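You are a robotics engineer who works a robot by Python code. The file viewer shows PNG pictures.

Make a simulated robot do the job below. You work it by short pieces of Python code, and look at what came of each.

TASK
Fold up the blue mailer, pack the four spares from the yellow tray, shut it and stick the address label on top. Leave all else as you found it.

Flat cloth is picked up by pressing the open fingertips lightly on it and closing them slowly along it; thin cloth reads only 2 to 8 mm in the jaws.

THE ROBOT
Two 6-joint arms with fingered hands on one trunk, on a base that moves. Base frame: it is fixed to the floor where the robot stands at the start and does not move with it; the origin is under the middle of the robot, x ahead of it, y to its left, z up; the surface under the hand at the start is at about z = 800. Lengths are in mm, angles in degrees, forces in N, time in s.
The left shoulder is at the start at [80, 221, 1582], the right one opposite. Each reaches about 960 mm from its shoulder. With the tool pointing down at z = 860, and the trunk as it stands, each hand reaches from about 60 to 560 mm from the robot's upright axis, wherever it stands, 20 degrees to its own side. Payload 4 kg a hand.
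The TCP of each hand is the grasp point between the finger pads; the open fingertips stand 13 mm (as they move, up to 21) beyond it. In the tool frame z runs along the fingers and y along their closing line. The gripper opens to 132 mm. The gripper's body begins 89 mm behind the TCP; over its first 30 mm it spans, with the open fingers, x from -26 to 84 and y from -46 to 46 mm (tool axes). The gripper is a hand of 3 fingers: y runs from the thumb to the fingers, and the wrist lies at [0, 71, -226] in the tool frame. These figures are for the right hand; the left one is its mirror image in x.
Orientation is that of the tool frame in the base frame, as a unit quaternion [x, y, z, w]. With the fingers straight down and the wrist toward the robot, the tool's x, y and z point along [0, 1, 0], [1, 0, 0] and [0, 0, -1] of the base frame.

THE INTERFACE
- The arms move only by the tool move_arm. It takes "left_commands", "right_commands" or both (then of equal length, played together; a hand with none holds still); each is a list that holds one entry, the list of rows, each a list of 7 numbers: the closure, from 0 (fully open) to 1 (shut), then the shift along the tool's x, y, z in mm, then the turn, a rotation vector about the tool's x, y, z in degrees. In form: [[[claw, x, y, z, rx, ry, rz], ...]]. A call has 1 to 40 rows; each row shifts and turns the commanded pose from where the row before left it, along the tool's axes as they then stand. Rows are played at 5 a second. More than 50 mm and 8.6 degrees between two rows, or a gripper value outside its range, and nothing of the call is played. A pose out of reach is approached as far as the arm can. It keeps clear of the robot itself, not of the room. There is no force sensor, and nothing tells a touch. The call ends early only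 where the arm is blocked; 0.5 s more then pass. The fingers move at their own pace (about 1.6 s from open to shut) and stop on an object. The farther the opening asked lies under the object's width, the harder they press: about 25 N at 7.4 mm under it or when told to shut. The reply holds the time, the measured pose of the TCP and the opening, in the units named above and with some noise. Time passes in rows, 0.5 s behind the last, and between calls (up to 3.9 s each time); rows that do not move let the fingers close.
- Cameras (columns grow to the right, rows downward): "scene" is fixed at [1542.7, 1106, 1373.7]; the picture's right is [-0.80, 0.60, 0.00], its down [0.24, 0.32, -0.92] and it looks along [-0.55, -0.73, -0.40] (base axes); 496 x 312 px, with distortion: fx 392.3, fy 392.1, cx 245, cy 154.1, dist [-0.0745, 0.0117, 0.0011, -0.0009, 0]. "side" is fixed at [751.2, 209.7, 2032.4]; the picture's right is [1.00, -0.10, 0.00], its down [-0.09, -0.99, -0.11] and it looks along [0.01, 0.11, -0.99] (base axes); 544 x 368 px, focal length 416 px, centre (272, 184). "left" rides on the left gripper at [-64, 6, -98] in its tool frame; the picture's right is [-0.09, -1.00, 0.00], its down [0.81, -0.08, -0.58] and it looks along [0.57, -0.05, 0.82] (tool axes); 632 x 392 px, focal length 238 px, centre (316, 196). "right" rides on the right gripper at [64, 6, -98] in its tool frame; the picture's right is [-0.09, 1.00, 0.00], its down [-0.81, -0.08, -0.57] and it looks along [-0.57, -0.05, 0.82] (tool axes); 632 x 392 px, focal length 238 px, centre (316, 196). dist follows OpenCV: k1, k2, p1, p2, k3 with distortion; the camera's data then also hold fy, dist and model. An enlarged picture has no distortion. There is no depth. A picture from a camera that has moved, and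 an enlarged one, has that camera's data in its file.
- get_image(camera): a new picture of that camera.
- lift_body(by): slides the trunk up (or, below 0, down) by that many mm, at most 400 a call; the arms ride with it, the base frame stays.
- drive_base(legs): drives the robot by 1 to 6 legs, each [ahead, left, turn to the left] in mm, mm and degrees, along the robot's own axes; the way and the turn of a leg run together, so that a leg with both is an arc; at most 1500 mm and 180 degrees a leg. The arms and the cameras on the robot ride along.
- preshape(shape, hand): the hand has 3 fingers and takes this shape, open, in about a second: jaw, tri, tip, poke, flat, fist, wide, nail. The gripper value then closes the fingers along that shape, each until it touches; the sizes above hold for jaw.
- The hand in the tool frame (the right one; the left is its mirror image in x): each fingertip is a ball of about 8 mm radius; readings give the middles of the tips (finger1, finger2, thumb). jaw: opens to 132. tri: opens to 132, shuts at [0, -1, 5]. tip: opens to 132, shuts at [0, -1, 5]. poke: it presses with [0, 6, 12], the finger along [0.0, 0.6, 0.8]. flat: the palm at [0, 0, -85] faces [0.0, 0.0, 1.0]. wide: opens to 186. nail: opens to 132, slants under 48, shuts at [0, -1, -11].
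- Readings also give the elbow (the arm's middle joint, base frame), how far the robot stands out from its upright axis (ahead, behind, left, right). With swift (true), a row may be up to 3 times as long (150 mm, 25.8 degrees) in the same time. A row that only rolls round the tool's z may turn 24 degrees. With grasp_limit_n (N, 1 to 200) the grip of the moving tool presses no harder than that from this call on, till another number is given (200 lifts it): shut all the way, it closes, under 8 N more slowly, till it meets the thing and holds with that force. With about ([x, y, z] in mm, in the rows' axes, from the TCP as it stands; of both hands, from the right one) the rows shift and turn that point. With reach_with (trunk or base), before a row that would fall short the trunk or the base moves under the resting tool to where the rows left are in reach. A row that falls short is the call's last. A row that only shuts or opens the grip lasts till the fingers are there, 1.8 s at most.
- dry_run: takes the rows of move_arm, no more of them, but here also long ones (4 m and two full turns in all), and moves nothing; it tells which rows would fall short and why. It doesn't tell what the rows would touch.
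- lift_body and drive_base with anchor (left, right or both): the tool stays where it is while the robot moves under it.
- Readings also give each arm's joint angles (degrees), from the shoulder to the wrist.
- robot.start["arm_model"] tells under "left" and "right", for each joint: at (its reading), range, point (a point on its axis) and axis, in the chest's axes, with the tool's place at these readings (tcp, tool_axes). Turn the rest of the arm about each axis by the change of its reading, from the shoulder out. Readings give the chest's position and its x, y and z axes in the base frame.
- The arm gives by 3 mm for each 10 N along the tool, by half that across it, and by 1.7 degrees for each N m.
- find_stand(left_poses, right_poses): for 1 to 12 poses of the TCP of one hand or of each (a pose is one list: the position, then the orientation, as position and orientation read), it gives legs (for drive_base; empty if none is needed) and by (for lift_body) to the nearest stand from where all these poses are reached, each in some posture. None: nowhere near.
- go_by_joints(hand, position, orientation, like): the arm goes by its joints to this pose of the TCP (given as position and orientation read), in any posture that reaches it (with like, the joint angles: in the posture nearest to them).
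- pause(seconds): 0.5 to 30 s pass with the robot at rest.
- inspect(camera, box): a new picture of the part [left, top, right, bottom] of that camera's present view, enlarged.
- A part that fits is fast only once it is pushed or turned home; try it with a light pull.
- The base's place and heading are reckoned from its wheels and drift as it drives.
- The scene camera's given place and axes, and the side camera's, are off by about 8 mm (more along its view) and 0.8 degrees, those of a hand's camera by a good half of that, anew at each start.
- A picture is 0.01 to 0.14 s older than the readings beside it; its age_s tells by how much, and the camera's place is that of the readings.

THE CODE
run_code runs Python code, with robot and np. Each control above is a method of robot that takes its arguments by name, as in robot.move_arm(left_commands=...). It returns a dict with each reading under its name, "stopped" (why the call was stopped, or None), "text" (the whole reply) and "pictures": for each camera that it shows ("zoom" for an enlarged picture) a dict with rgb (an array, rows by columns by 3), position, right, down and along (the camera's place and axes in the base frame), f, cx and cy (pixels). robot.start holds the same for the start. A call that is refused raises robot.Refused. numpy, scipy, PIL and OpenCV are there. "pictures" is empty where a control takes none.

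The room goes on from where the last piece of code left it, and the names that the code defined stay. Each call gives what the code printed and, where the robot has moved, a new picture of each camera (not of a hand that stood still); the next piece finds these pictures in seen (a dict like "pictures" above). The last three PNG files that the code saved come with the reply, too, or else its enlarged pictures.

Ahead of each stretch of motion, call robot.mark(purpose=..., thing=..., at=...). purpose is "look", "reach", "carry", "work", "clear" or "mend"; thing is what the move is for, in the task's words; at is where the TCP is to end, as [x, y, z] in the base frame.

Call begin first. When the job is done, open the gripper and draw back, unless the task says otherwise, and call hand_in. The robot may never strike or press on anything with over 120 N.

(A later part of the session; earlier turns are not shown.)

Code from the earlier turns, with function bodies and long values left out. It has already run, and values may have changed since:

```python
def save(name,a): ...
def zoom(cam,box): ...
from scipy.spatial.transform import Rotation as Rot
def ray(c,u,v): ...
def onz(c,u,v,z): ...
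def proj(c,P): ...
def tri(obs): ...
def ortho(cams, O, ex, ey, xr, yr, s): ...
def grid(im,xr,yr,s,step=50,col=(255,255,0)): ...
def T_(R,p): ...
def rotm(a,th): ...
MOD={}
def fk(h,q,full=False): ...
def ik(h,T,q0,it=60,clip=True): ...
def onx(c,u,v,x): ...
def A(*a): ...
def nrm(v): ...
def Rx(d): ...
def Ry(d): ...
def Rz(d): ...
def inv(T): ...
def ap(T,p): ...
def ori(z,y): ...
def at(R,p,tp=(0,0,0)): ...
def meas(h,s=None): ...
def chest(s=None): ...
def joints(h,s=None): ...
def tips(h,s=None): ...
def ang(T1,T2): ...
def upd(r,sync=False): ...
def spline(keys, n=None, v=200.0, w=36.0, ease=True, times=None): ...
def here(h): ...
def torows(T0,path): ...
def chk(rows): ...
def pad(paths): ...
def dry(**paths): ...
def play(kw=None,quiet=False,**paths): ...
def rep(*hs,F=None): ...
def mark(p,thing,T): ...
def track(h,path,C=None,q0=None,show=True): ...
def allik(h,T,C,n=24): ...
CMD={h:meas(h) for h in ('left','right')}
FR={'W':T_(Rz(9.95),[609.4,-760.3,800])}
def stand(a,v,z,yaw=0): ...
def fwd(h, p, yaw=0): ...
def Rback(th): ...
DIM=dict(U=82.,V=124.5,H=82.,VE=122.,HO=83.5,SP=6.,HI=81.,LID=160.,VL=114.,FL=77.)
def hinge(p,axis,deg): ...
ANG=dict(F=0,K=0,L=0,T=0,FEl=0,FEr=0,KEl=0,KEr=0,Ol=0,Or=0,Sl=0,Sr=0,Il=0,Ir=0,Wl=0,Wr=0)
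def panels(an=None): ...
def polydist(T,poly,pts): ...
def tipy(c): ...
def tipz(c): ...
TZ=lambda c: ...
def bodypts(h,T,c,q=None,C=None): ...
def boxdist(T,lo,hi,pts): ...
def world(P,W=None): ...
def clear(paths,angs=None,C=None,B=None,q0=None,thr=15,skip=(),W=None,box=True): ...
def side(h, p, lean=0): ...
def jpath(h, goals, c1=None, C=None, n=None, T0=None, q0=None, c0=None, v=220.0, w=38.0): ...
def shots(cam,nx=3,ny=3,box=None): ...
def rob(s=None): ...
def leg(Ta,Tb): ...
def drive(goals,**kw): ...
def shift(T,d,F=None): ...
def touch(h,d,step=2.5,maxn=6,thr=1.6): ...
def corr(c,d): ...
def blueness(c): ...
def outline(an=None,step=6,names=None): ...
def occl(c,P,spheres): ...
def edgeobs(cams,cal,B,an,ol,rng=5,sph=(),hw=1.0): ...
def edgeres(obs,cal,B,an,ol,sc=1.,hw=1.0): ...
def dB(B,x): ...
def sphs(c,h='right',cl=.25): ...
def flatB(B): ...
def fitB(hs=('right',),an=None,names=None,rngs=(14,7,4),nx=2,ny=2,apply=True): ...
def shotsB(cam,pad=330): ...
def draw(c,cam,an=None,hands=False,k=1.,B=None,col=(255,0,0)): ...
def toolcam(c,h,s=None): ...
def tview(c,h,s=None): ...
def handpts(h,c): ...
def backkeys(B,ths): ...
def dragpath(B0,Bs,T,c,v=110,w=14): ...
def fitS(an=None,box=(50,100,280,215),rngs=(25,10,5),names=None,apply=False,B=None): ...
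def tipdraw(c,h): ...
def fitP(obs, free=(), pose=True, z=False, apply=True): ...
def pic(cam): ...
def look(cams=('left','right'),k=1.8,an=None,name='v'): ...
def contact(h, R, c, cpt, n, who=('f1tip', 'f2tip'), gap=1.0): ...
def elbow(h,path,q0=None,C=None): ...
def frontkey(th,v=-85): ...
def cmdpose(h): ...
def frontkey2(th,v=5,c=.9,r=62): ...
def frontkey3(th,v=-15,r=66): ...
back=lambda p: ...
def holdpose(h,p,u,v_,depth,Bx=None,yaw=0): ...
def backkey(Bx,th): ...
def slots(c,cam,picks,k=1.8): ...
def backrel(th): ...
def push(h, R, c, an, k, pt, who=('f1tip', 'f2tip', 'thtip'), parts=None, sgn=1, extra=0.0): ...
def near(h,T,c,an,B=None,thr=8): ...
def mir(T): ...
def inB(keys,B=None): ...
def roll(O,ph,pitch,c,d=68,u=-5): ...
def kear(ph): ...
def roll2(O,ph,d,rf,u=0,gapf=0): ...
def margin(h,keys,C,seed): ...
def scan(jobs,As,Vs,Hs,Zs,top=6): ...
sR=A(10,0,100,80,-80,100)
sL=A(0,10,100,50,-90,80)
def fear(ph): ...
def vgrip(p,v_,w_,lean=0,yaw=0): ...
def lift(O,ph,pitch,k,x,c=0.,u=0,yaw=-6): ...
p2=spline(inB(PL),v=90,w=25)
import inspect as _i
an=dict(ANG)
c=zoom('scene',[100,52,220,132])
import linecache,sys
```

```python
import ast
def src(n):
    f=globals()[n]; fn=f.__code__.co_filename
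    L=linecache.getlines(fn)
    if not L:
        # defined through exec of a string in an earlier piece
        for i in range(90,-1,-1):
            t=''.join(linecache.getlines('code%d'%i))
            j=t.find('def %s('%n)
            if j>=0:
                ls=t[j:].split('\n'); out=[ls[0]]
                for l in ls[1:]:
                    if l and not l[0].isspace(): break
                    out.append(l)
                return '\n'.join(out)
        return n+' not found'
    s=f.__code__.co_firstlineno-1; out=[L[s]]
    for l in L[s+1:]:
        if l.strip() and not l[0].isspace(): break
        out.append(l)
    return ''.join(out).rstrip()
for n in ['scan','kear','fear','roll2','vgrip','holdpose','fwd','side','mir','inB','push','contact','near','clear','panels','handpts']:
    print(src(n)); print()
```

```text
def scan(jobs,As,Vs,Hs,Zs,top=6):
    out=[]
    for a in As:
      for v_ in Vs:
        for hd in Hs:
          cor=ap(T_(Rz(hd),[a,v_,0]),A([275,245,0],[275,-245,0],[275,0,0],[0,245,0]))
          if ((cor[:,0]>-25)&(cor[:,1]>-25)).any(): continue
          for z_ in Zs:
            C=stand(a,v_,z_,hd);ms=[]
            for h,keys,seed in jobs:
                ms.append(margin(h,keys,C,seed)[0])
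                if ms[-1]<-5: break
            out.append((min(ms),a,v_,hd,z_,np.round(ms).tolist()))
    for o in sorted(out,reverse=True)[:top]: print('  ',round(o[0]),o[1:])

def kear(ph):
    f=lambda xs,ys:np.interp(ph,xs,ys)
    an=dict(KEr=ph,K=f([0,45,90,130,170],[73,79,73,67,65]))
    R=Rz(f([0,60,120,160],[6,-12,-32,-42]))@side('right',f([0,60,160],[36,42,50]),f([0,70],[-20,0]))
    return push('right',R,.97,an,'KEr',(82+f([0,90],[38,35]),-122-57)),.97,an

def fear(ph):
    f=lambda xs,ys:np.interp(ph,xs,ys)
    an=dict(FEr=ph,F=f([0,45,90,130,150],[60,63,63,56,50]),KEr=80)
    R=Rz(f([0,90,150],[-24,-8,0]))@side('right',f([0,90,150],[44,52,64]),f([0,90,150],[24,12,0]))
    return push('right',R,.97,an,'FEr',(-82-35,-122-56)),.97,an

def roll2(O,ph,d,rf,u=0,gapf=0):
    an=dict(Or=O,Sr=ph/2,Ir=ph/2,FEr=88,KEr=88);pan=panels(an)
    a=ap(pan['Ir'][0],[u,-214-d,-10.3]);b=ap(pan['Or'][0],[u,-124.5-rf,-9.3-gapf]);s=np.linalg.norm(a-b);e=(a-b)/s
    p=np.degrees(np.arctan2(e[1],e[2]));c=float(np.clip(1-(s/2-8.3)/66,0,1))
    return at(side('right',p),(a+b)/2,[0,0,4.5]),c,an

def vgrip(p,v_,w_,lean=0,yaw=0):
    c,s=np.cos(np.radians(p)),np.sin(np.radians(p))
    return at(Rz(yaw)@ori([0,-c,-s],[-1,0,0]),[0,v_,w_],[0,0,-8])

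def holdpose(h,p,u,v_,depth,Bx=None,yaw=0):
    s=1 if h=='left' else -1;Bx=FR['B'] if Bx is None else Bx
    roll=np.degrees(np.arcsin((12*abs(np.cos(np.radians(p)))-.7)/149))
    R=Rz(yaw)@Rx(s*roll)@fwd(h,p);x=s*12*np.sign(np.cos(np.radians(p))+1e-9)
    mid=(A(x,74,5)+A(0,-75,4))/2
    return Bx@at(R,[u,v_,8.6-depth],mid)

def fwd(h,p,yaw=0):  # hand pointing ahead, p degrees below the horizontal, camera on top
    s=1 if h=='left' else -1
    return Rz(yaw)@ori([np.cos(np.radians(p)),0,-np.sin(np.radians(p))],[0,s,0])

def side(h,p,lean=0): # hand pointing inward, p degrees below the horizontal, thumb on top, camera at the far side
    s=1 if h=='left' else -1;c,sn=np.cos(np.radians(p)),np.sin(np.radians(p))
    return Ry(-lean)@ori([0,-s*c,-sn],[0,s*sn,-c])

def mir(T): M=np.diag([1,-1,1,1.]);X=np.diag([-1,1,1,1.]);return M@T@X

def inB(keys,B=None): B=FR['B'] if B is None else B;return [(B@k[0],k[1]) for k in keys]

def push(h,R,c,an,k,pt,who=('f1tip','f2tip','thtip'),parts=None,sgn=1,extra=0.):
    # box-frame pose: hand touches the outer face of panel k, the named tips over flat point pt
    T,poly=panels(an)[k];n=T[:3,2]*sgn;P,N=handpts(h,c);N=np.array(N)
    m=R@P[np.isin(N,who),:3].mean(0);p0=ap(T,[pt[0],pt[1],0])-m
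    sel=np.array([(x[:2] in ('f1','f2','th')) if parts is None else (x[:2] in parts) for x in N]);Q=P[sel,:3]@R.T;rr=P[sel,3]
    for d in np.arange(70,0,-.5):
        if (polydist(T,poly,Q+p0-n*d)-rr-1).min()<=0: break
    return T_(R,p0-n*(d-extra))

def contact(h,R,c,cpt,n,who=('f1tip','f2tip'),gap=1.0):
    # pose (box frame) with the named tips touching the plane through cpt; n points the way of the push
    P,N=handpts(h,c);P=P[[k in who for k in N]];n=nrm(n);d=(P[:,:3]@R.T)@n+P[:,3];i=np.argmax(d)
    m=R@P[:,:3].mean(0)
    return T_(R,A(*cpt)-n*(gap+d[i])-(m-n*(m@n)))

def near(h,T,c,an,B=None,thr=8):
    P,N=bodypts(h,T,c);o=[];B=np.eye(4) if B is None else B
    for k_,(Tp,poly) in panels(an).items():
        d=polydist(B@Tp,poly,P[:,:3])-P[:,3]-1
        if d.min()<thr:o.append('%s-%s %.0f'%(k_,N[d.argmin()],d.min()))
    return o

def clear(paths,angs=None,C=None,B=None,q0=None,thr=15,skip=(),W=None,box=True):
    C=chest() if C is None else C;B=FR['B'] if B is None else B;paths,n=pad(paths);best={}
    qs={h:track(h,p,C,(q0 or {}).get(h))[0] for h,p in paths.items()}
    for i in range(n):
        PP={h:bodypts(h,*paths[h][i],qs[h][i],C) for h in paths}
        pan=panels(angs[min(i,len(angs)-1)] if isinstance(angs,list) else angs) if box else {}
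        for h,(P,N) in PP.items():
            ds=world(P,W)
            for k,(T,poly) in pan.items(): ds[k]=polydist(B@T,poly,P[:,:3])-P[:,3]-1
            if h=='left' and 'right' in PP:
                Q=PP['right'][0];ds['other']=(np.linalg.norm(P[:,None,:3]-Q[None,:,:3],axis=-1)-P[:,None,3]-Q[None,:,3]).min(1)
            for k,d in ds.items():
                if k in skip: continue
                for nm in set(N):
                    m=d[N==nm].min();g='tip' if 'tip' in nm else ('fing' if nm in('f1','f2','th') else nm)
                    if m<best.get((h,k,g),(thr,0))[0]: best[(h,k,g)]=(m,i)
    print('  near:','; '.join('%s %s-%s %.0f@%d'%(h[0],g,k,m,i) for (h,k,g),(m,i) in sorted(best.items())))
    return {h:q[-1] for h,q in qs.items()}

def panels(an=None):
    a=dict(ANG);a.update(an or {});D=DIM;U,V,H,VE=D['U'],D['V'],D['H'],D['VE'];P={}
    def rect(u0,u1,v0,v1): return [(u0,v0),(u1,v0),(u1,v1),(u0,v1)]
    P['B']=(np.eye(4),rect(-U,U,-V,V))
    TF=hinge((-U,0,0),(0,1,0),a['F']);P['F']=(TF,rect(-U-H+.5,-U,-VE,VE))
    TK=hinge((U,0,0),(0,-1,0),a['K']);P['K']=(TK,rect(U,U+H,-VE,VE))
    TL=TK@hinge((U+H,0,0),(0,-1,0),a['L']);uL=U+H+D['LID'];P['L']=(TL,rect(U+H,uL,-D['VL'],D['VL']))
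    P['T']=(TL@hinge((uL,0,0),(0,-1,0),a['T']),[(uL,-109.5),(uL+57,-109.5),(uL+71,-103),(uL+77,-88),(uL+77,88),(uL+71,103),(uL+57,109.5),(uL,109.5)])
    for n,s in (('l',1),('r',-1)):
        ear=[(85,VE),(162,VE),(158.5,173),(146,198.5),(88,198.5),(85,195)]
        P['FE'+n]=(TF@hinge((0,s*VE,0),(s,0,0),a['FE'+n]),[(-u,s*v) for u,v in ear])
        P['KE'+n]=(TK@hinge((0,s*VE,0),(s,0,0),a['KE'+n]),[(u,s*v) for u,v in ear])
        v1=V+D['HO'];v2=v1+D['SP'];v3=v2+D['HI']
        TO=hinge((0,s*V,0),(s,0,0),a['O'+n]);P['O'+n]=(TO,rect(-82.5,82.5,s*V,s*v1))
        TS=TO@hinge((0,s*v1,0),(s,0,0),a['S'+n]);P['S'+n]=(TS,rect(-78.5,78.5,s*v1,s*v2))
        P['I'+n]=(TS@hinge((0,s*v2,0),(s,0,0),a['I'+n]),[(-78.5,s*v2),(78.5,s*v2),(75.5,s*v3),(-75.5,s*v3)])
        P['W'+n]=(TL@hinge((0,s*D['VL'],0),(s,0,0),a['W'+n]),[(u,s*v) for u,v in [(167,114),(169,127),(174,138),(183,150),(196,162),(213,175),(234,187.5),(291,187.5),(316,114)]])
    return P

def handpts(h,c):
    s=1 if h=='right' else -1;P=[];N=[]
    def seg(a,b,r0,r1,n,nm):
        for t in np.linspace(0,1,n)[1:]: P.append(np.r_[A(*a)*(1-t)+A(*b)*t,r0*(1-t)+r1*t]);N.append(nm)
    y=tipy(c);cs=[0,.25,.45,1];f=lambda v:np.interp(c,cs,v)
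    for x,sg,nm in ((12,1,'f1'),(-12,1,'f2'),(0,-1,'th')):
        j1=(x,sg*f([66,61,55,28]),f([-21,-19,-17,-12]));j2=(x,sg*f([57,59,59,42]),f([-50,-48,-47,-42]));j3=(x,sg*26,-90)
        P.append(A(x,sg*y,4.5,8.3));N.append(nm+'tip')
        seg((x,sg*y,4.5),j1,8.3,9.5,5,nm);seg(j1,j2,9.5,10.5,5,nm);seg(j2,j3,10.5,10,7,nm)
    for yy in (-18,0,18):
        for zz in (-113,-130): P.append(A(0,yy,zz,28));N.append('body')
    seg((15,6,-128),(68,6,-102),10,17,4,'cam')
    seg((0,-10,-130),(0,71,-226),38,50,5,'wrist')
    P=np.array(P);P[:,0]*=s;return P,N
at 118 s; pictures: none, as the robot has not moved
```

```python
for n in ['play','dry','spline','jpath','here','mark','upd','cmdpose','rep','drive','stand','ik','track','allik','margin','bodypts','world','look','draw','fitP','slots','ortho','onz','tri','proj','zoom','pic','at','shift','hinge','ori']:
    try: print(src(n)); print()
    except Exception as e: print(n,e)
```

```text
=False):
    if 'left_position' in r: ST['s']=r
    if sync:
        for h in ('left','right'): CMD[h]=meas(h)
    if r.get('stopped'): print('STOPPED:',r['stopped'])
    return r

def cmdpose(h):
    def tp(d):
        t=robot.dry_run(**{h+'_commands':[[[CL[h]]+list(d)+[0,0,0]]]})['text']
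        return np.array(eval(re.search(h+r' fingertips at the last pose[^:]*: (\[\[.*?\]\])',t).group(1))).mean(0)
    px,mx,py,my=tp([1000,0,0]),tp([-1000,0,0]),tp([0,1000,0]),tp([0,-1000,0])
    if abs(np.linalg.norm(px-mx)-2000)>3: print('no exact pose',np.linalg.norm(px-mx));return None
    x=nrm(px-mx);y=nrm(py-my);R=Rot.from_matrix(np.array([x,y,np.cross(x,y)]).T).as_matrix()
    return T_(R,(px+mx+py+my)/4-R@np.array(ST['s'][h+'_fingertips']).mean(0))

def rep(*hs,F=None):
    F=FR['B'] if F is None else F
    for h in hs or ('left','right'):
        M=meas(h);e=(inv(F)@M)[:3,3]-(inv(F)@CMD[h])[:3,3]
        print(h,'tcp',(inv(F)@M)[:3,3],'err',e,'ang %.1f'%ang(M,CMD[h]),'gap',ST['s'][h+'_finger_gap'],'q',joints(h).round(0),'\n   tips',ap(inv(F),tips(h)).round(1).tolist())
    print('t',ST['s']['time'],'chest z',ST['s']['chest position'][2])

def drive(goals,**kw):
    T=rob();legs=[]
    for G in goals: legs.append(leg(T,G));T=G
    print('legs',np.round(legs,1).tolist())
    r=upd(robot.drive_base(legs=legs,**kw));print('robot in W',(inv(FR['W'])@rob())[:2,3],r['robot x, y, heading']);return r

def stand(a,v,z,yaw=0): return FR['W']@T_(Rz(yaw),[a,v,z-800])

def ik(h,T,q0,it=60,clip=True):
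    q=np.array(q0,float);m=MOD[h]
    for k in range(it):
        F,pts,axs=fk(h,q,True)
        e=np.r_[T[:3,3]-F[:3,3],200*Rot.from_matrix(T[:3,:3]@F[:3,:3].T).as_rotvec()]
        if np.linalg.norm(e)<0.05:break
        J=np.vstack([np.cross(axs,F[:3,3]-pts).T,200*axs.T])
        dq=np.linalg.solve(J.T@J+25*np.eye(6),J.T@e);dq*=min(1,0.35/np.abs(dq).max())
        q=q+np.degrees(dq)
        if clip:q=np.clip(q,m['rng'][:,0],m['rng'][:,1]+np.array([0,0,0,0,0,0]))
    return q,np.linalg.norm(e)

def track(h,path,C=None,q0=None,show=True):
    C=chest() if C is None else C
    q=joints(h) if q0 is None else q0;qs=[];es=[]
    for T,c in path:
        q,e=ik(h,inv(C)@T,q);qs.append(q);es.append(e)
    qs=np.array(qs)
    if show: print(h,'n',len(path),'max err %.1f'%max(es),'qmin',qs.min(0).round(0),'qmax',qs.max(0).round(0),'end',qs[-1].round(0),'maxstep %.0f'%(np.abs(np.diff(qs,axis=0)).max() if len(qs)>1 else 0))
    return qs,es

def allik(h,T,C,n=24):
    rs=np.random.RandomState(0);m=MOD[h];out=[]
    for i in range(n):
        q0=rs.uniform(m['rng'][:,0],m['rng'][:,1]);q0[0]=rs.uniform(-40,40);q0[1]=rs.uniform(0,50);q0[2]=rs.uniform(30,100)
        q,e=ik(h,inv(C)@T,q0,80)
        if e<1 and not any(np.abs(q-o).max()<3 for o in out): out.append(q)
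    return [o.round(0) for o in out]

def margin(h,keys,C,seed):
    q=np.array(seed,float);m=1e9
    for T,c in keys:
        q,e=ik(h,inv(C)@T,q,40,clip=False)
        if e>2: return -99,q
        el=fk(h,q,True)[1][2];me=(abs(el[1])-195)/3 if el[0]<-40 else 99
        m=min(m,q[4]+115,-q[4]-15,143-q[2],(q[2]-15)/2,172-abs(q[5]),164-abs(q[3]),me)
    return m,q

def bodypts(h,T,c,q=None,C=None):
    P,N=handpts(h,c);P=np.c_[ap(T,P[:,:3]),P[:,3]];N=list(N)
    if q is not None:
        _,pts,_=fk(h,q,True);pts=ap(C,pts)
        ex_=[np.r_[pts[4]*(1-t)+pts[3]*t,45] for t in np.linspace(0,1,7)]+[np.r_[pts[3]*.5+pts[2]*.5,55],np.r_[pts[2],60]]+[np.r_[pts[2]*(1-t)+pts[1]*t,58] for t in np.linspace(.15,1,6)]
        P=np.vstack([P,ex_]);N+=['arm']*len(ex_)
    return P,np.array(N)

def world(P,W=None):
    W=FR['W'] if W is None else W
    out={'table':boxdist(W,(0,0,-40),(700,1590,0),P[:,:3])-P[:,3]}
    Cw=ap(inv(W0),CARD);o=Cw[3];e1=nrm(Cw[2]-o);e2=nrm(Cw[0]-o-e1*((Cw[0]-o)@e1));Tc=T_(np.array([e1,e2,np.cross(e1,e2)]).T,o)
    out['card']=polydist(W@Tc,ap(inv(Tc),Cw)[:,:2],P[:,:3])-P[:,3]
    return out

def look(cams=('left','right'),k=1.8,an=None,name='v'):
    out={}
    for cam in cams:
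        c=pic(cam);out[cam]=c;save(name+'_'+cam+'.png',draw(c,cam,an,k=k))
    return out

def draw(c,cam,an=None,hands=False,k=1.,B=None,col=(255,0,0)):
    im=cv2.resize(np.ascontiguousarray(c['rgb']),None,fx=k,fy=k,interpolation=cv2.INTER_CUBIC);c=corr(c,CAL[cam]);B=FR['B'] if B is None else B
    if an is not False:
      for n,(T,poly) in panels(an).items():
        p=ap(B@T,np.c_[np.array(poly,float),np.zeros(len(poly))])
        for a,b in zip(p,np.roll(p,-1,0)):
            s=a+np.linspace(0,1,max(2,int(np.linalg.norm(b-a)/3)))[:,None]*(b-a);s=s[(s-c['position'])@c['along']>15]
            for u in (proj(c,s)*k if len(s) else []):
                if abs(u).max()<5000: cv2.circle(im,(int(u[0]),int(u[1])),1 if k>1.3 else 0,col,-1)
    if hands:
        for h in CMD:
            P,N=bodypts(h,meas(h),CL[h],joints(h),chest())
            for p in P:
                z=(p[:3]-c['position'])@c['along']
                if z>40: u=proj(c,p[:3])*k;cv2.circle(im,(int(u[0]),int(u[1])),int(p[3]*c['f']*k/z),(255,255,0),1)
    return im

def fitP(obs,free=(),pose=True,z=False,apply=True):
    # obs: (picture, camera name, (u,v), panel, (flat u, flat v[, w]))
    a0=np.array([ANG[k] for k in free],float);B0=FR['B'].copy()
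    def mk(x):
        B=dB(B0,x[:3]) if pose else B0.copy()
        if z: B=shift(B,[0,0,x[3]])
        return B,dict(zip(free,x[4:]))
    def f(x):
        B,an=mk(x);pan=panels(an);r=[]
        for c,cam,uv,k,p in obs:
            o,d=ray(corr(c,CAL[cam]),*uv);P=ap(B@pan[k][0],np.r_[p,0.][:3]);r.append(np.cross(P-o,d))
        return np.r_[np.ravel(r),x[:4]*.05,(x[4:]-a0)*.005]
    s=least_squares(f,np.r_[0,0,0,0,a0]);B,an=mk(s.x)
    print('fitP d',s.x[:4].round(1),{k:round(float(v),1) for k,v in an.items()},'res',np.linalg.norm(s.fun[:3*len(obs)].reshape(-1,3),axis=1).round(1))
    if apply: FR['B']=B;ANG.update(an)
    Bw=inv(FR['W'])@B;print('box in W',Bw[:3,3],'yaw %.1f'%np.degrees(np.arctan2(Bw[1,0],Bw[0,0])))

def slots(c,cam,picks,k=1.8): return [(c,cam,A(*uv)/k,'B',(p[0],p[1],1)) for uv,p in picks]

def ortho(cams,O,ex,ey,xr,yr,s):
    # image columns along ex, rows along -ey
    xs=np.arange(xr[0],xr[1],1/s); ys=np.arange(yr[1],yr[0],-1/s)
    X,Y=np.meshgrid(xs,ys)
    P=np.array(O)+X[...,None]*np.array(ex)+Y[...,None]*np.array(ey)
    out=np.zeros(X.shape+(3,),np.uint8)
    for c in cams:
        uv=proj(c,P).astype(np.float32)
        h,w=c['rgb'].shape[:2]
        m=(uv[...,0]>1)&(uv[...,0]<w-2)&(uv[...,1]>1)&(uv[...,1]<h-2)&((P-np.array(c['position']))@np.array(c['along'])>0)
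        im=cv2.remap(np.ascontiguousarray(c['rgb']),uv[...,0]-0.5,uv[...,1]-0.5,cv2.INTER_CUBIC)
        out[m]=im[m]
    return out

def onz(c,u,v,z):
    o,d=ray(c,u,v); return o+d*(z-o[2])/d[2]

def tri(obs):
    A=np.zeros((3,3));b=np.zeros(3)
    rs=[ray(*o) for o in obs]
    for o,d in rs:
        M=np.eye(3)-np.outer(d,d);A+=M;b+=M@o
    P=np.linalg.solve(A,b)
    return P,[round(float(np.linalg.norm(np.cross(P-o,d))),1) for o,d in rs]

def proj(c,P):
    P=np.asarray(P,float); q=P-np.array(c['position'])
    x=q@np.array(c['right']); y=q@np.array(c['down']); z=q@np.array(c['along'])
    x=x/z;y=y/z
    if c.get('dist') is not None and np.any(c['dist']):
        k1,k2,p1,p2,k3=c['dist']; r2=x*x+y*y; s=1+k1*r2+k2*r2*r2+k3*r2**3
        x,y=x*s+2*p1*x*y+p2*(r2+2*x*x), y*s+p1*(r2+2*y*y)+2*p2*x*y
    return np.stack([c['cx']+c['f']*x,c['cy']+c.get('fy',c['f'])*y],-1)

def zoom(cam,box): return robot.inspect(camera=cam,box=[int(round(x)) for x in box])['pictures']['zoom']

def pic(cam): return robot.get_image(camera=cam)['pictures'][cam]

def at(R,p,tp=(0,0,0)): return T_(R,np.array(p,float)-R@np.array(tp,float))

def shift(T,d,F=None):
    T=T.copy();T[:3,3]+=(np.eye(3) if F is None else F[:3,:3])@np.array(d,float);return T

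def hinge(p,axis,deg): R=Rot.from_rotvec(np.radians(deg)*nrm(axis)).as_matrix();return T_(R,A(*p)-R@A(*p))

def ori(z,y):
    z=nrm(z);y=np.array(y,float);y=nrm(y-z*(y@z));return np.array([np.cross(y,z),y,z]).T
at 118 s; pictures: none, as the robot has not moved
```

```python
def src2(n):
    for i in range(95,-1,-1):
        t=''.join(linecache.getlines('code%d'%i))
        j=t.find('\ndef %s('%n)
        if j<0 and t.startswith('def %s('%n): j=-1
        elif j<0: continue
        ls=t[j+1:].split('\n'); out=[ls[0]]
        for l in ls[1:]:
            if l and not l[0].isspace(): break
            out.append(l)
        return 'code%d: '%i+'\n'.join(out)
    return n+' not found'
for n in ['play','dry','spline','jpath','here','mark','rows','pad','tipy','elbow','leg','dB']:
    print(src2(n)); print()
print(DIM, sR, sL, MOD['left']['rng'].tolist())
```

```text
code9: def play(kw=None,quiet=False,**paths):
    paths,n=pad(paths)
    for h,p in paths.items():
        a,b=chk(torows(CMD[h],p));assert a<=50 and b<=8.6,(h,a,b)
    k=int(np.ceil(n/40));m=int(np.ceil(n/k))
    for i in range(0,n,m):
        r=robot.move_arm(**{h+'_commands':[torows(CMD[h],p[i:i+m])] for h,p in paths.items()},**(kw or {}))
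        upd(r)
        for h,p in paths.items(): CMD[h],CL[h]=p[i:i+m][-1][0].copy(),p[i:i+m][-1][1]
        if r.get('stopped') or 'short' in r['text']:
            print(r['text']);ST['bad']=True;return r
    if not quiet: rep(*paths.keys())
    return r

code9: def dry(**paths):
    paths,n=pad(paths);idx=np.unique(np.linspace(0,n-1,min(n,40)).round().astype(int))
    r=robot.dry_run(**{h+'_commands':[torows(CMD[h],[p[i] for i in idx])] for h,p in paths.items()});print('DRY:',r['text'][:700]);return r

code9: def spline(keys,n=None,v=200.,w=36.,ease=True,times=None):
    # keys: list of (T,closure); smooth path through them, as a list of (T,closure) per row
    d=[max(np.linalg.norm(b[0][:3,3]-a[0][:3,3])/v,ang(a[0],b[0])/w,abs(a[1]-b[1])*1.6,1e-3) for a,b in zip(keys,keys[1:])] if times is None else times
    t=np.r_[0,np.cumsum(d)]
    if n is None: n=int(np.ceil(t[-1]*5+(2 if ease else 0)))
    if ease and n>3:
        sp=np.minimum(1,np.minimum(np.arange(n)+0.8,n-np.arange(n)-0.2)/2.2)
    else: sp=np.ones(n)
    ts=np.minimum(np.cumsum(sp)/sp.sum()*t[-1],t[-1])
    P=PchipInterpolator(t,np.array([k[0][:3,3] for k in keys]))(ts)
    Rs=Slerp(t,Rot.from_matrix(np.array([k[0][:3,:3] for k in keys])))(ts).as_matrix()
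    c=np.interp(ts,t,[k[1] for k in keys])
    return [(T_(Rs[i],P[i]),float(c[i])) for i in range(n)]

code11: def jpath(h,goals,c1=None,C=None,n=None,T0=None,q0=None,c0=None,v=220.,w=38.):
    # goals: list of poses or (pose, seed); smooth joint-space path
    C=chest() if C is None else C;T0=CMD[h] if T0 is None else T0;c0=CL[h] if c0 is None else c0;c1=c0 if c1 is None else c1
    q,e=ik(h,inv(C)@T0,joints(h) if q0 is None else q0,clip=False);Q=[q]
    for g in goals:
        T,seed=(g if isinstance(g,tuple) else (g,Q[-1]))
        q,e=ik(h,inv(C)@T,seed,150)
        if e>1: print('jpath: goal short by',e)
        Q.append(q)
    Q=np.array(Q);t=np.r_[0,np.cumsum(np.linalg.norm(np.diff(Q,axis=0),axis=1)+1e-3)]
    f=PchipInterpolator(t,Q);tt=np.linspace(0,t[-1],120);Ts=[C@fk(h,f(x)) for x in tt]
    d=np.r_[0,np.cumsum([max(np.linalg.norm(a[:3,3]-b[:3,3])/v,ang(a,b)/w,np.abs(f(tt[i+1])-f(tt[i])).max()/55) for i,(a,b) in enumerate(zip(Ts,Ts[1:]))])]
    if n is None: n=int(np.ceil(d[-1]*5+2))
    sp=np.minimum(1,np.minimum(np.arange(n)+0.8,n-np.arange(n)-0.2)/2.2);s=np.cumsum(sp)/sp.sum()
    out=[(C@fk(h,f(np.interp(x*d[-1],d,tt))),c0+(c1-c0)*x) for x in s];out[-1]=(T.copy(),c1)
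    return out

code9: def here(h): return (CMD[h].copy(),CL[h])

code9: def mark(p,thing,T): robot.mark(purpose=p,thing=thing,at=[float(x) for x in (T[:3,3] if np.ndim(T)==2 else T)])

rows not found

code9: def pad(paths):
    n=max(len(p) for p in paths.values());return {h:list(p)+[p[-1]]*(n-len(p)) for h,p in paths.items()},n

code10: def tipy(c): return 8+66*(1-c)

code34: def elbow(h,path,q0=None,C=None):
    qs,_=track(h,path,C,q0,show=False);e=np.array([fk(h,q,True)[1][2] for q in qs]);m=e[:,0]<-20
    print(' ',h,'elbow min |y| when behind:',np.abs(e[m,1]).min().round() if m.any() else None)

code16: def leg(Ta,Tb):
    D=inv(Ta)@Tb;t=np.arctan2(D[1,0],D[0,0])
    V=np.eye(2) if abs(t)<1e-4 else np.array([[np.sin(t),-(1-np.cos(t))],[1-np.cos(t),np.sin(t)]])/t
    return [float(x) for x in np.linalg.solve(V,D[:2,3])]+[float(np.degrees(t))]

code19: def dB(B,x): return B@T_(Rz(x[2]),[x[0],x[1],0])

{'U': 82.0, 'V': 124.5, 'H': 82.0, 'VE': 122.0, 'HO': 83.5, 'SP': 6.0, 'HI': 81.0, 'LID': 160.0, 'VL': 114.0, 'FL': 77.0} [ 10.   0. 100.  80. -80. 100.] [  0.  10. 100.  50. -90.  80.] [[-107.0, 107.0], [-66.0, 124.0], [2.0, 147.0], [-164.0, 164.0], [-115.0, 115.0], [-172.0, 172.0]]
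at 118 s; pictures: none, as the robot has not moved
```

```python
def roll3(O,ph,d,p=None,c=0.,rf=None,u=0,lean=12,gapf=0):
    # right hand, box frame: thumb on the inner wall's outer face, fingers on the outer wall (rf) or free (p,c)
    an=dict(Or=O,Sr=ph/2,Ir=ph/2,FEr=90,KEr=90,F=90,K=90);pan=panels(an)
    a=ap(pan['Ir'][0],[u,-214-d,-10.3])
    if rf is not None:
        b=ap(pan['Or'][0],[u,-124.5-rf,-9.3-gapf]);s=np.linalg.norm(a-b);e=(a-b)/s
        p=np.degrees(np.arctan2(e[1],e[2]));c=float(np.clip(1-(s/2-8.3)/66,0,1))
        R=side('right',p);ax=R[:,1];R=Rot.from_rotvec(ax*np.radians(lean)).as_matrix()@R
        return at(R,(a+b)/2,[0,0,4.5]),c,an
    R=side('right',p);R=Rot.from_rotvec(R[:,1]*np.radians(lean)).as_matrix()@R
    return at(R,a,[0,-tipy(c)-1,4.5]),c,an
RK=[roll3(48,0,60,p=25,c=.5),roll3(70,8,62,p=28,c=.3),roll3(90,20,64,p=32,c=.2),roll3(90,50,66,p=45,c=.25),roll3(90,75,66,rf=66),roll3(90,100,64,rf=62),roll3(90,125,62,rf=52),roll3(90,150,60,rf=40),roll3(90,175,56,rf=30)]
for T,c,an in RK: print(T[:3,3].round(0),T[:3,2].round(2),round(c,2),near('right',T,c,an))
LE=[(mir(kear(p)[0]),.97) for p in (0,60,120,160)]
LF=[(mir(fear(p)[0]),.97) for p in (0,60,120,155)]
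VG=[(vgrip(22,115,50),0.)]
HR=[(inv(FR['B'])@holdpose('right',75,-10,-35,7),0.1)]
jobs=[('right',inB(RK),sR),('left',inB(LE),sL),('left',inB(LF),sL),('left',inB(VG),sL),('right',inB(HR),sR),('left',inB([(mir(k[0]),k[1]) for k in RK]),sL)]
import time;t0=time.time()
scan(jobs,[-440,-400,-360,-320],[80,120,160,200],[-10,0,10],[1200,1290,1380],top=10);print(time.time()-t0)
```

```text
[  -1. -254.   68.] [ 0.21  0.89 -0.41] 0.5 ['Ir-th -2']
[  -1. -207.   96.] [ 0.21  0.86 -0.46] 0.3 ['Ir-thtip 2']
[  -1. -148.  103.] [ 0.21  0.83 -0.52] 0.2 ['Ir-thtip 1']
[  -1. -123.  101.] [ 0.21  0.69 -0.69] 0.25 ['Ir-thtip 1']
[ -1. -99.  94.] [ 0.21  0.54 -0.81] 0.45 ['FEr-f2tip 1', 'KEr-f1tip 4', 'Or-f2tip -2', 'Ir-thtip 1']
[ -1. -96.  78.] [ 0.21  0.29 -0.93] 0.5 ['FEr-f2tip 1', 'KEr-f1tip 3', 'Or-f2tip -1', 'Ir-thtip 1']
[ -1. -99.  60.] [ 0.21  0.1  -0.97] 0.58 ['FEr-f2tip 2', 'KEr-f1tip 2', 'Or-f2tip -1', 'Ir-thtip 1']
[  -1. -107.   44.] [ 0.21 -0.03 -0.98] 0.72 ['FEr-f2tip 2', 'KEr-f1tip 2', 'Or-f1tip -0', 'Ir-thtip 1']
[  -1. -118.   34.] [ 0.21 -0.04 -0.98] 0.9 ['FEr-f2tip 2', 'KEr-f1tip 2', 'Or-f1tip -0', 'Ir-thtip 1']
   -5 (-360, 160, -10, 1380, [-5.0])
   -5 (-360, 200, 0, 1200, [-5.0])
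   -5 (-360, 80, -10, 1290, [7.0, -3.0, -5.0])
   -6 (-360, 200, -10, 1290, [-6.0])
   -6 (-320, 160, 10, 1200, [-6.0])
   -6 (-400, 120, 10, 1380, [-6.0])
   -6 (-400, 160, 10, 1290, [-6.0])
   -6 (-400, 160, 0, 1380, [-6.0])
   -6 (-400, 200, 10, 1200, [-6.0])
   -6 (-400, 200, 0, 1290, [-6.0])
7.511823654174805
at 118 s; pictures: none, as the robot has not moved
```

```python
def showq(h,keys,C,seed):
    q=np.array(seed,float)
    for k in keys:
        q,e=ik(h,inv(C)@k[0],q,80,clip=False); el=fk(h,q,True)[1][2]
        print('   ',h[0],q.round(0),'e%.0f'%e,'elbow',el.round(0))
for st in [(-400,120,1290,0),(-440,120,1200,0)]:
    C=stand(*st);print(st)
    for h,keys,seed in jobs[:5]: showq(h,keys,C,seed);print()
```

```text
(-400, 120, 1290, 0)
    r [  33.   16.   73.  106. -113.   91.] e0 elbow [ 196. -301. -349.]
    r [  28.   12.   85.  105. -107.   96.] e0 elbow [ 178. -277. -359.]
    r [  20.    8.   94.  101. -100.   98.] e0 elbow [ 161. -255. -366.]
    r [ 15.   7. 103.  88. -97. 102.] e0 elbow [ 159. -245. -367.]
    r [  8.   7. 109.  76. -96. 105.] e0 elbow [ 161. -235. -367.]
    r [  1.   8. 113.  58. -99. 108.] e0 elbow [ 168. -225. -365.]
    r [  -4.    9.  113.   46. -101.  107.] e0 elbow [ 170. -216. -365.]
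    r [  -7.    8.  112.   37. -101.  106.] e0 elbow [ 169. -211. -365.]
    r [  -6.    8.  111.   37. -101.  104.] e0 elbow [ 164. -214. -366.]

    l [  17.   47.   24.   87. -111.   92.] e25 elbow [ 364.  305. -226.]
    l [ 19.  16.  81.  89. -97. 100.] e0 elbow [ 208.  265. -349.]
    l [  9.   1. 105.  76. -70. 110.] e0 elbow [ 119.  225. -373.]
    l [  0.   0. 106.  64. -54. 119.] e0 elbow [ 118.  218. -374.]

    l [ 33. -22. 117.  87. -97.  71.] e0 elbow [ -11.  161. -362.]
    l [  25.   -8.  114.   84. -101.   89.] e0 elbow [  66.  213. -376.]
    l [  10.    1.  113.   75. -100.  106.] e0 elbow [ 119.  226. -374.]
    l [   3.    1.  114.   69. -102.  113.] e0 elbow [ 123.  221. -373.]

    l [ 14.   1.  98.  67. -66. 184.] e0 elbow [ 118.  229. -373.]

    r [-17.   6. 108.  33. -88. 108.] e0 elbow [ 150. -201. -369.]

(-440, 120, 1200, 0)
    r [  30.   22.   80.  110. -107.  102.] e0 elbow [ 228. -312. -333.]
    r [  26.   19.   90.  108. -101.  108.] e0 elbow [ 221. -292. -341.]
    r [ 19.  17.  98. 102. -96. 110.] e0 elbow [ 213. -269. -348.]
    r [ 13.  18. 105.  89. -97. 114.] e0 elbow [ 222. -258. -346.]
    r [  7.  19. 109.  77. -99. 117.] e0 elbow [ 232. -244. -343.]
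    r [   1.   21.  112.   60. -105.  118.] e0 elbow [ 245. -226. -337.]
    r [  -4.   21.  112.   48. -109.  116.] e0 elbow [ 247. -211. -336.]
    r [  -7.   21.  112.   40. -111.  113.] e0 elbow [ 244. -204. -337.]
    r [  -5.   20.  111.   40. -111.  111.] e0 elbow [ 239. -208. -339.]

    l [  16.   54.   26.   90. -110.  101.] e17 elbow [ 390.  307. -188.]
    l [ 18.  24.  85.  90. -96. 112.] e0 elbow [ 253.  276. -326.]
    l [  9.  11. 109.  72. -73. 124.] e0 elbow [ 181.  234. -361.]
    l [  0.  10. 110.  56. -61. 133.] e0 elbow [ 182.  219. -361.]

    l [ 29. -14. 127.  87. -93.  88.] e0 elbow [  27.  191. -372.]
    l [  23.    2.  119.   85. -100.  104.] e0 elbow [ 125.  238. -372.]
    l [   9.   12.  115.   77. -103.  119.] e0 elbow [ 191.  237. -358.]
    l [   3.   13.  116.   72. -106.  126.] e0 elbow [ 198.  224. -356.]

    l [ 13.   9. 104.  62. -71. 197.] e0 elbow [ 169.  240. -364.]

    r [ -16.   17.  110.   34. -100.  114.] e0 elbow [ 217. -184. -347.]
at 118 s; pictures: none, as the robot has not moved
```

```python
def vg2(p,v_,w_,yaw=0,u=0,roll=0):
    c,s=np.cos(np.radians(p)),np.sin(np.radians(p))
    return at(Rz(yaw)@ori([0,-c,-s],[1,0,0])@Rz(roll),[u,v_,w_],[0,0,-13])
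for st in [(-400,120,1290,0),(-370,160,1290,0),(-400,160,1380,0),(-400,160,1380,-10)]:
    C=stand(*st);print(st)
    for p in (10,25,40,55):
        print(' p',p,'y=+u',allik('left',FR['B']@vg2(p,110,50),C,8),'y=-u',allik('left',FR['B']@vgrip(p,115,50),C,8))
```

```text
(-400, 120, 1290, 0)
 p 10 y=+u [] y=-u [array([ 16.,   1.,  90., -99.,  66.,  -1.])]
 p 25 y=+u [] y=-u [array([  14.,    1.,  100., -116.,   66.,    5.])]
 p 40 y=+u [] y=-u [array([   9.,    1.,  108.,   47.,  -69., -170.]), array([   9.,    1.,  108., -133.,   69.,   10.])]
 p 55 y=+u [] y=-u [array([   3.,    2.,  113., -151.,   73.,   13.]), array([   3.,    2.,  113.,   29.,  -73., -167.])]
(-370, 160, 1290, 0)
 p 10 y=+u [] y=-u [array([  11.,   -5.,   96., -100.,   61.,    0.])]
 p 25 y=+u [] y=-u [array([   9.,   -5.,  106., -118.,   62.,    8.])]
 p 40 y=+u [] y=-u [array([   4.,   -4.,  113.,   43.,  -65., -166.]), array([   4.,   -4.,  113., -137.,   65.,   14.])]
 p 55 y=+u [] y=-u [array([  -3.,   -3.,  118.,   25.,  -71., -161.]), array([  -3.,   -3.,  118., -155.,   71.,   19.])]
(-400, 160, 1380, 0)
 p 10 y=+u [] y=-u [array([ 10.,   3.,  73., -90.,  58., -18.]), array([ 10.,   3.,  73.,  90., -58., 162.])]
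 p 25 y=+u [] y=-u [array([   8.,    0.,   85., -110.,   55.,   -8.]), array([  8.,   0.,  85.,  70., -55., 172.])]
 p 40 y=+u [] y=-u [array([   3.,   -1.,   95., -131.,   54.,    2.])]
 p 55 y=+u [] y=-u [array([  -3.,   -1.,  101., -152.,   57.,   11.]), array([  -3.,   -1.,  101.,   28.,  -57., -169.])]
(-400, 160, 1380, -10)
 p 10 y=+u [] y=-u [array([ 24.,  -2.,  78., -92.,  62., -18.]), array([ 24.,  -2.,  79.,  88., -62., 162.])]
 p 25 y=+u [] y=-u [array([  21.,   -5.,   91., -110.,   58.,  -10.]), array([ 21.,  -5.,  91.,  70., -58., 171.])]
 p 40 y=+u [] y=-u [array([  16.,   -6.,  100., -129.,   57.,   -1.])]
 p 55 y=+u [] y=-u [array([   9.,   -6.,  107., -150.,   58.,    8.]), array([   9.,   -6.,  107.,   30.,  -58., -172.])]
at 118 s; pictures: none, as the robot has not moved
```

```python
def rk(lean0):
    return [roll3(48,0,60,p=32,c=.5,lean=lean0),roll3(70,8,62,p=32,c=.3,lean=lean0),roll3(90,20,64,p=35,c=.2,lean=lean0*.8),roll3(90,50,66,p=45,c=.25,lean=lean0*.6),roll3(90,75,66,rf=66),roll3(90,100,64,rf=62),roll3(90,125,62,rf=52),roll3(90,150,60,rf=40),roll3(90,175,56,rf=30)]
RK=rk(25)
for st in [(-380,140,1420,0),(-350,140,1460,0),(-320,140,1480,0),(-350,160,1460,-10)]:
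    C=stand(*st);print(st)
    showq('right',inB(RK)[::2],C,sR);showq('right',inB(HR),C,sR)
    showq('left',inB([(vgrip(25,115,52),0),(vgrip(25,115,52,yaw=10),0),(vgrip(25,115,52,yaw=-10),0)]),C,[10,0,85,70,-55,160])
    showq('left',inB(LE),C,sL);showq('left',inB(LF),C,sL)
```

```text
(-380, 140, 1420, 0)
    r [  39.   12.   60.   94. -112.   61.] e0 elbow [ 168. -296. -358.]
    r [  25.    3.   81.   95. -101.   73.] e0 elbow [ 127. -246. -373.]
    r [ 12.   2.  94.  75. -94.  84.] e0 elbow [ 124. -233. -374.]
    r [ -2.   0. 100.  45. -88.  91.] e0 elbow [ 117. -222. -375.]
    r [ -3.   0.  98.  37. -86.  89.] e0 elbow [ 116. -221. -375.]
    r [-15.  -0.  94.  36. -72.  94.] e0 elbow [ 111. -214. -375.]
    l [ 11.  -1.  80.  74. -56. 163.] e0 elbow [ 109.  225. -375.]
    l [ 10.  -6.  86.  74. -46. 167.] e0 elbow [  73.  218. -376.]
    l [ 12.   5.  73.  74. -66. 159.] e0 elbow [ 146.  233. -369.]
    l [  16.   40.   20.   82. -110.   79.] e85 elbow [ 338.  291. -259.]
    l [ 18.  15.  60.  87. -95.  78.] e0 elbow [ 206.  260. -350.]
    l [  7.  -2.  87.  85. -64.  88.] e0 elbow [  99.  221. -375.]
    l [ -3.  -2.  88.  81. -44.  94.] e0 elbow [  99.  217. -375.]
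    l [ 31. -22.  95.  85. -94.  49.] e0 elbow [ -12.  164. -362.]
    l [ 24. -11.  95.  80. -96.  67.] e0 elbow [  44.  204. -374.]
    l [  8.  -5.  97.  72. -92.  86.] e0 elbow [  81.  219. -376.]
    l [ -0.  -5.  98.  66. -91.  94.] e0 elbow [  84.  218. -376.]
(-350, 140, 1460, 0)
    r [  41.   12.   53.   90. -115.   53.] e0 elbow [ 163. -299. -359.]
    r [  27.    0.   76.   94. -103.   66.] e0 elbow [ 112. -241. -375.]
    r [ 13.  -2.  91.  74. -93.  78.] e0 elbow [  98. -228. -376.]
    r [ -2.  -4.  99.  46. -83.  86.] e0 elbow [  86. -223. -377.]
    r [ -3.  -4.  96.  38. -81.  86.] e0 elbow [  87. -223. -377.]
    r [-16.  -4.  91.  37. -66.  91.] e0 elbow [  87. -220. -377.]
    l [ 12.  -3.  75.  79. -56. 154.] e0 elbow [  94.  222. -376.]
    l [ 11.  -8.  81.  81. -45. 157.] e0 elbow [  59.  215. -376.]
    l [ 13.   3.  69.  77. -65. 151.] e0 elbow [ 131.  231. -372.]
    l [  16.   37.   20.   80. -111.   75.] e91 elbow [ 322.  290. -276.]
    l [ 19.  13.  56.  86. -95.  72.] e0 elbow [ 193.  259. -355.]
    l [  7.  -5.  83.  88. -64.  80.] e0 elbow [  80.  219. -376.]
    l [ -3.  -5.  84.  88. -43.  84.] e0 elbow [  79.  218. -376.]
    l [ 36. -22.  88.  82. -98.  41.] e0 elbow [ -11.  154. -361.]
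    l [ 26. -14.  90.  79. -97.  59.] e0 elbow [  31.  196. -373.]
    l [  9.  -9.  94.  72. -90.  79.] e0 elbow [  57.  215. -376.]
    l [ -0.  -9.  96.  66. -88.  88.] e0 elbow [  58.  218. -376.]
(-320, 140, 1480, 0)
    r [  44.   10.   51.   87. -117.   50.] e0 elbow [ 151. -296. -362.]
    r [  29.   -3.   76.   92. -106.   63.] e0 elbow [  94. -233. -376.]
    r [ 14.  -6.  92.  74. -94.  74.] e0 elbow [  72. -222. -377.]
    r [ -2.  -9. 100.  46. -81.  84.] e0 elbow [  57. -224. -377.]
    r [ -4.  -8.  97.  38. -78.  84.] e0 elbow [  59. -224. -377.]
    r [-18.  -8.  91.  38. -63.  90.] e0 elbow [  63. -228. -377.]
    l [ 14.  -6.  75.  81. -56. 150.] e0 elbow [  75.  218. -376.]
    l [ 12. -11.  80.  84. -46. 151.] e0 elbow [  41.  211. -374.]
    l [ 14.  -0.  69.  78. -66. 148.] e0 elbow [ 111.  227. -374.]
    l [  17.   34.   21.   79. -111.   73.] e83 elbow [ 306.  289. -289.]
    l [ 20.  10.  57.  85. -96.  69.] e0 elbow [ 173.  254. -362.]
    l [  8.  -9.  83.  90. -65.  76.] e0 elbow [  58.  216. -376.]
    l [ -4.  -9.  84.  92. -43.  79.] e0 elbow [  56.  220. -376.]
    l [  43.  -24.   85.   79. -102.   35.] e0 elbow [  -9.  139. -358.]
    l [ 29. -16.  89.  78. -99.  55.] e0 elbow [  17.  185. -370.]
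    l [  9. -13.  94.  72. -90.  75.] e0 elbow [  33.  211. -374.]
    l [ -0. -13.  96.  66. -87.  84.] e0 elbow [  32.  219. -374.]
(-350, 160, 1460, -10)
    r [  29.   20.   40.   89. -112.   49.] e0 elbow [ 222. -303. -338.]
    r [  15.    7.   68.   94. -102.   65.] e0 elbow [ 156. -245. -368.]
    r [  3.   4.  84.  74. -93.  77.] e0 elbow [ 140. -226. -371.]
    r [-10.   2.  92.  46. -84.  85.] e0 elbow [ 125. -215. -374.]
    r [-12.   2.  89.  38. -82.  84.] e0 elbow [ 126. -213. -373.]
    r [-23.   1.  85.  38. -68.  88.] e0 elbow [ 120. -205. -374.]
    l [ 23.  -9.  81.  79. -57. 154.] e0 elbow [  59.  211. -376.]
    l [ 22. -14.  86.  81. -46. 156.] e0 elbow [  27.  199. -372.]
    l [ 24.  -3.  75.  77. -66. 152.] e0 elbow [  93.  225. -376.]
    l [  27.   32.   25.   80. -111.   76.] e60 elbow [ 284.  324. -294.]
    l [ 30.   7.  65.  86. -97.  74.] e0 elbow [ 147.  260. -367.]
    l [ 18. -11.  89.  88. -64.  80.] e0 elbow [  45.  208. -375.]
    l [  6. -11.  89.  88. -42.  84.] e0 elbow [  43.  215. -375.]
    l [  53.  -27.   90.   79. -104.   38.] e0 elbow [  -3.  111. -352.]
    l [  39.  -18.   94.   78. -100.   58.] e0 elbow [  12.  166. -367.]
    l [ 19. -14.  99.  72. -91.  78.] e0 elbow [  24.  200. -372.]
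    l [  9. -14. 101.  66. -87.  88.] e0 elbow [  23.  210. -372.]
at 118 s; pictures: none, as the robot has not moved
```

```python
def Rv(p,yaw=0,roll=0):
    c,s=np.cos(np.radians(p)),np.sin(np.radians(p))
    return Rz(yaw)@ori([0,-c,-s],[-1,0,0])@Rz(roll)
def earpose(wall,ph,wa,r,h=44,p=27,yaw=0,roll=0,c=None,back=0.,off=0.):
    # left hand, box frame: one digit on the ear's outer face, the other behind the wall
    k=wall+'El';an={wall:wa,k:ph};pan=panels(an);s=1 if wall=='K' else -1
    R=Rv(p,yaw,roll);a=ap(pan[k][0],[s*(82+h),122+r,-9.6-off])
    if c is None:
        Tw=pan[wall][0];n=-Tw[:3,2];d0=(a-Tw[:3,3]-Tw[:3,:3]@A(s*82,0,0))@n
        gap=(10+back-d0)/(-s*R[:,1]@n);c=float(np.clip(1-(gap/2-8.3)/66,0,1))
    return at(R,a,[0,s*(tipy(c)+.3),4.5]),c,an
KE=[earpose('K',-1,58.5,60,c=.25,off=14,yaw=12),earpose('K',8,66,60,c=.25,yaw=12),earpose('K',30,75,56,c=.25,yaw=10),earpose('K',60,78,52,c=.27,yaw=6),earpose('K',90,74,50,c=.3,yaw=3),earpose('K',120,72,48,back=14),earpose('K',145,82,48),earpose('K',171,90,46)]
FE=[earpose('F',-4,59,60,c=.25,off=14),earpose('F',8,66,60,c=.25),earpose('F',30,72,56,c=.25),earpose('F',60,75,52,c=.27),earpose('F',90,72,50,c=.3),earpose('F',120,70,48,back=14),earpose('F',145,82,48),earpose('F',171,90,46)]
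C=stand(-380,140,1420,0)
for K_ in (KE,FE):
    for T,c,an in K_:
        P,N=bodypts('left',T,c)
        print(T[:3,3].round(0),round(c,2),near('left',T,c,an,thr=5),'low %.0f'%(P[:,2]-P[:,3]).min())
    showq('left',inB(K_),C,[10,0,85,70,-55,160])
```

```text
[182. 198.  27.] 0.25 ['KEl-f2 -5'] low -5
[157. 199.  42.] 0.25 ['KEl-f2 -10'] low 10
[131. 189.  50.] 0.25 ['KEl-f2tip -4'] low 18
[108. 166.  53.] 0.27 ['KEl-f2tip -5'] low 22
[100. 138.  58.] 0.3 ['KEl-f2tip -5'] low 27
[ 88. 110.  58.] 0.57 ['KEl-f2tip -3'] low 27
[76. 92. 51.] 0.78 ['K-thtip 0', 'KEl-f2tip -2', 'Wl-body 3'] low 19
[79. 82. 46.] 0.92 ['K-thtip 0', 'KEl-f2tip -1', 'Wl-body -2'] low 15
    l [ 16.  32.  30.  88. -46. 142.] e0 elbow [ 298.  281. -297.]
    l [ 17.  23.  49.  79. -48. 155.] e0 elbow [ 248.  270. -330.]
    l [ 17.  17.  58.  75. -51. 160.] e0 elbow [ 219.  261. -345.]
    l [ 15.  15.  63.  74. -53. 161.] e0 elbow [ 203.  252. -352.]
    l [ 12.  14.  65.  73. -54. 163.] e0 elbow [ 200.  245. -354.]
    l [  9.  13.  66.  73. -54. 163.] e0 elbow [ 195.  238. -356.]
    l [  7.  11.  68.  73. -52. 163.] e0 elbow [ 182.  231. -360.]
    l [  6.  11.  66.  74. -50. 162.] e0 elbow [ 186.  229. -359.]
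[-186.  184.   25.] 0.25 ['FEl-th 4'] low -6
[-159.  187.   42.] 0.25 ['FEl-th -4'] low 10
[-135.  179.   50.] 0.25 ['FEl-thtip 1'] low 19
[-111.  160.   55.] 0.27 ['FEl-thtip 0'] low 24
[-103.  136.   59.] 0.3 ['FEl-thtip 0'] low 28
[-91. 110.  59.] 0.56 ['FEl-thtip 0'] low 28
[-76.  92.  51.] 0.78 ['F-f2tip -1', 'FEl-thtip 0'] low 19
[-79.  82.  46.] 0.92 ['F-f1tip 0', 'FEl-thtip 0'] low 15
    l [ 40. -21.  95.  71. -81. 148.] e0 elbow [   1.  154. -363.]
    l [ 37. -19.  96.  71. -79. 153.] e0 elbow [  10.  168. -367.]
    l [ 32. -17.  96.  71. -76. 156.] e0 elbow [  16.  180. -370.]
    l [ 26. -15.  96.  72. -70. 159.] e0 elbow [  22.  191. -371.]
    l [ 21. -16.  97.  71. -65. 162.] e0 elbow [  17.  196. -371.]
    l [ 15. -15.  97.  71. -60. 164.] e0 elbow [  18.  203. -371.]
    l [ 10. -13.  94.  72. -55. 164.] e0 elbow [  30.  210. -373.]
    l [  9. -14.  93.  72. -53. 164.] e0 elbow [  27.  211. -373.]
at 118 s; pictures: none, as the robot has not moved
```

```python
def earpose(wall,ph,wa,r,h=44,p=26,yaw=0,roll=0,c=None,back=0.,off=0.):
    k=wall+'El';an={wall:wa,k:ph};pan=panels(an);s=1 if wall=='K' else -1
    R=Rv(p,yaw,roll);Te,poly=pan[k];n_e=-Te[:3,2]
    for d in np.arange(40,0,-.5):
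        a=ap(Te,[s*(82+h),122+r,-d]);cc=c
        if c is None:
            Tw=pan[wall][0];n=-Tw[:3,2];d0=(a-ap(Tw,[s*82,0,0]))@n
            gap=(10+back-d0)/(-s*R[:,1]@n);cc=float(np.clip(1-(gap/2-8.3)/66,0,1))
        T=at(R,a,[0,s*(tipy(cc)+.3),4.5]);P,N=bodypts('left',T,cc)
        m=np.array([x[:2] in (('f1','f2') if s>0 else ('th',)) for x in N])
        if (polydist(Te,poly,P[m,:3])-P[m,3]-1).min()<=0: break
    return shift(T,n_e*off),cc,an
KE=[earpose('K',-1,58.5,62,h=66,c=.2,off=10,yaw=6),earpose('K',8,66,60,h=58,c=.2,yaw=6),earpose('K',30,75,56,h=48,c=.22,yaw=6),earpose('K',60,78,50,h=42,c=.27,yaw=4),earpose('K',90,74,46,h=38,c=.3,yaw=2),earpose('K',120,72,42,h=38,back=14),earpose('K',145,82,40,h=40),earpose('K',171,90,38,h=42)]
FE=[earpose('F',-4,59,62,h=66,c=.2,off=12,yaw=-8),earpose('F',8,66,60,h=58,c=.2,yaw=-8),earpose('F',30,72,56,h=48,c=.22,yaw=-6),earpose('F',60,75,50,h=42,c=.27,yaw=-4),earpose('F',90,72,46,h=38,c=.3,yaw=-2),earpose('F',120,70,42,h=38,back=14),earpose('F',145,82,40,h=40),earpose('F',171,90,38,h=42)]
for K_ in (KE,FE):
    for T,c,an in K_:
        P,N=bodypts('left',T,c)
        print(T[:3,3].round(0),round(c,2),near('left',T,c,an,thr=6),'low %.0f'%(P[:,2]-P[:,3]).min())
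    showq('left',inB(K_)[:3],C,[10,0,85,70,-55,160])
# where the hands land after lift and drive
G=stand(-380,140,800,0);G[2,3]=0
D=G@inv(rob());Bi=inv(FR['B'])
for h in ('left','right'):
    print(h,(Bi@CMD[h])[:3,3],(Bi@shift(D@CMD[h],[0,0,130]))[:3,3])
print(leg(rob(),G))
```

```text
[199. 194.  45.] 0.2 [] low 11
[172. 194.  52.] 0.2 ['KEl-f2 -0'] low 19
[138. 188.  53.] 0.22 ['KEl-f2tip -0'] low 19
[112. 168.  51.] 0.27 ['KEl-f2tip -0'] low 17
[103. 142.  51.] 0.3 ['KEl-f2tip -0'] low 18
[ 88. 115.  51.] 0.6 ['KEl-f2tip -0'] low 18
[ 77. 100.  46.] 0.8 ['K-thtip 0', 'KEl-f2tip -0'] low 13
[79. 90. 44.] 0.93 ['K-thtip 0', 'KEl-f2tip -0'] low 11
    l [ 16.  44.  12.  92. -51. 133.] e12 elbow [ 352.  296. -244.]
    l [ 16.  54. -11. 101. -53. 117.] e0 elbow [ 387.  310. -190.]
    l [ 17.  59. -27. 108. -56. 105.] e0 elbow [ 402.  317. -159.]
[-203.  194.   42.] 0.2 [] low 9
[-170.  196.   53.] 0.2 ['FEl-th -0'] low 20
[-137.  185.   54.] 0.22 ['FEl-thtip -0'] low 20
[-111.  163.   53.] 0.27 ['FEl-thtip -0'] low 19
[-104.  137.   52.] 0.3 ['FEl-thtip -0'] low 19
[-91. 113.  52.] 0.6 ['FEl-thtip -0'] low 18
[-78.  99.  46.] 0.81 ['F-f2tip -1', 'FEl-thtip -0'] low 12
[-79.  90.  44.] 0.93 ['F-f2tip 0', 'FEl-thtip -0'] low 11
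    l [ 42. -19.  96.  69. -92. 149.] e0 elbow [  15.  162. -367.]
    l [ 38. -15.  95.  70. -89. 153.] e0 elbow [  28.  180. -371.]
    l [ 33. -13.  94.  71. -82. 155.] e0 elbow [  36.  192. -373.]
left [  5.52 103.3    7.51] [180.98 217.32 137.51]
right [  -4.23 -174.01    8.59] [ 70.06 -37.03 138.59]
[119.33524953025639, 339.2001889979979, -21.550000000000004]
at 118 s; pictures: none, as the robot has not moved
```

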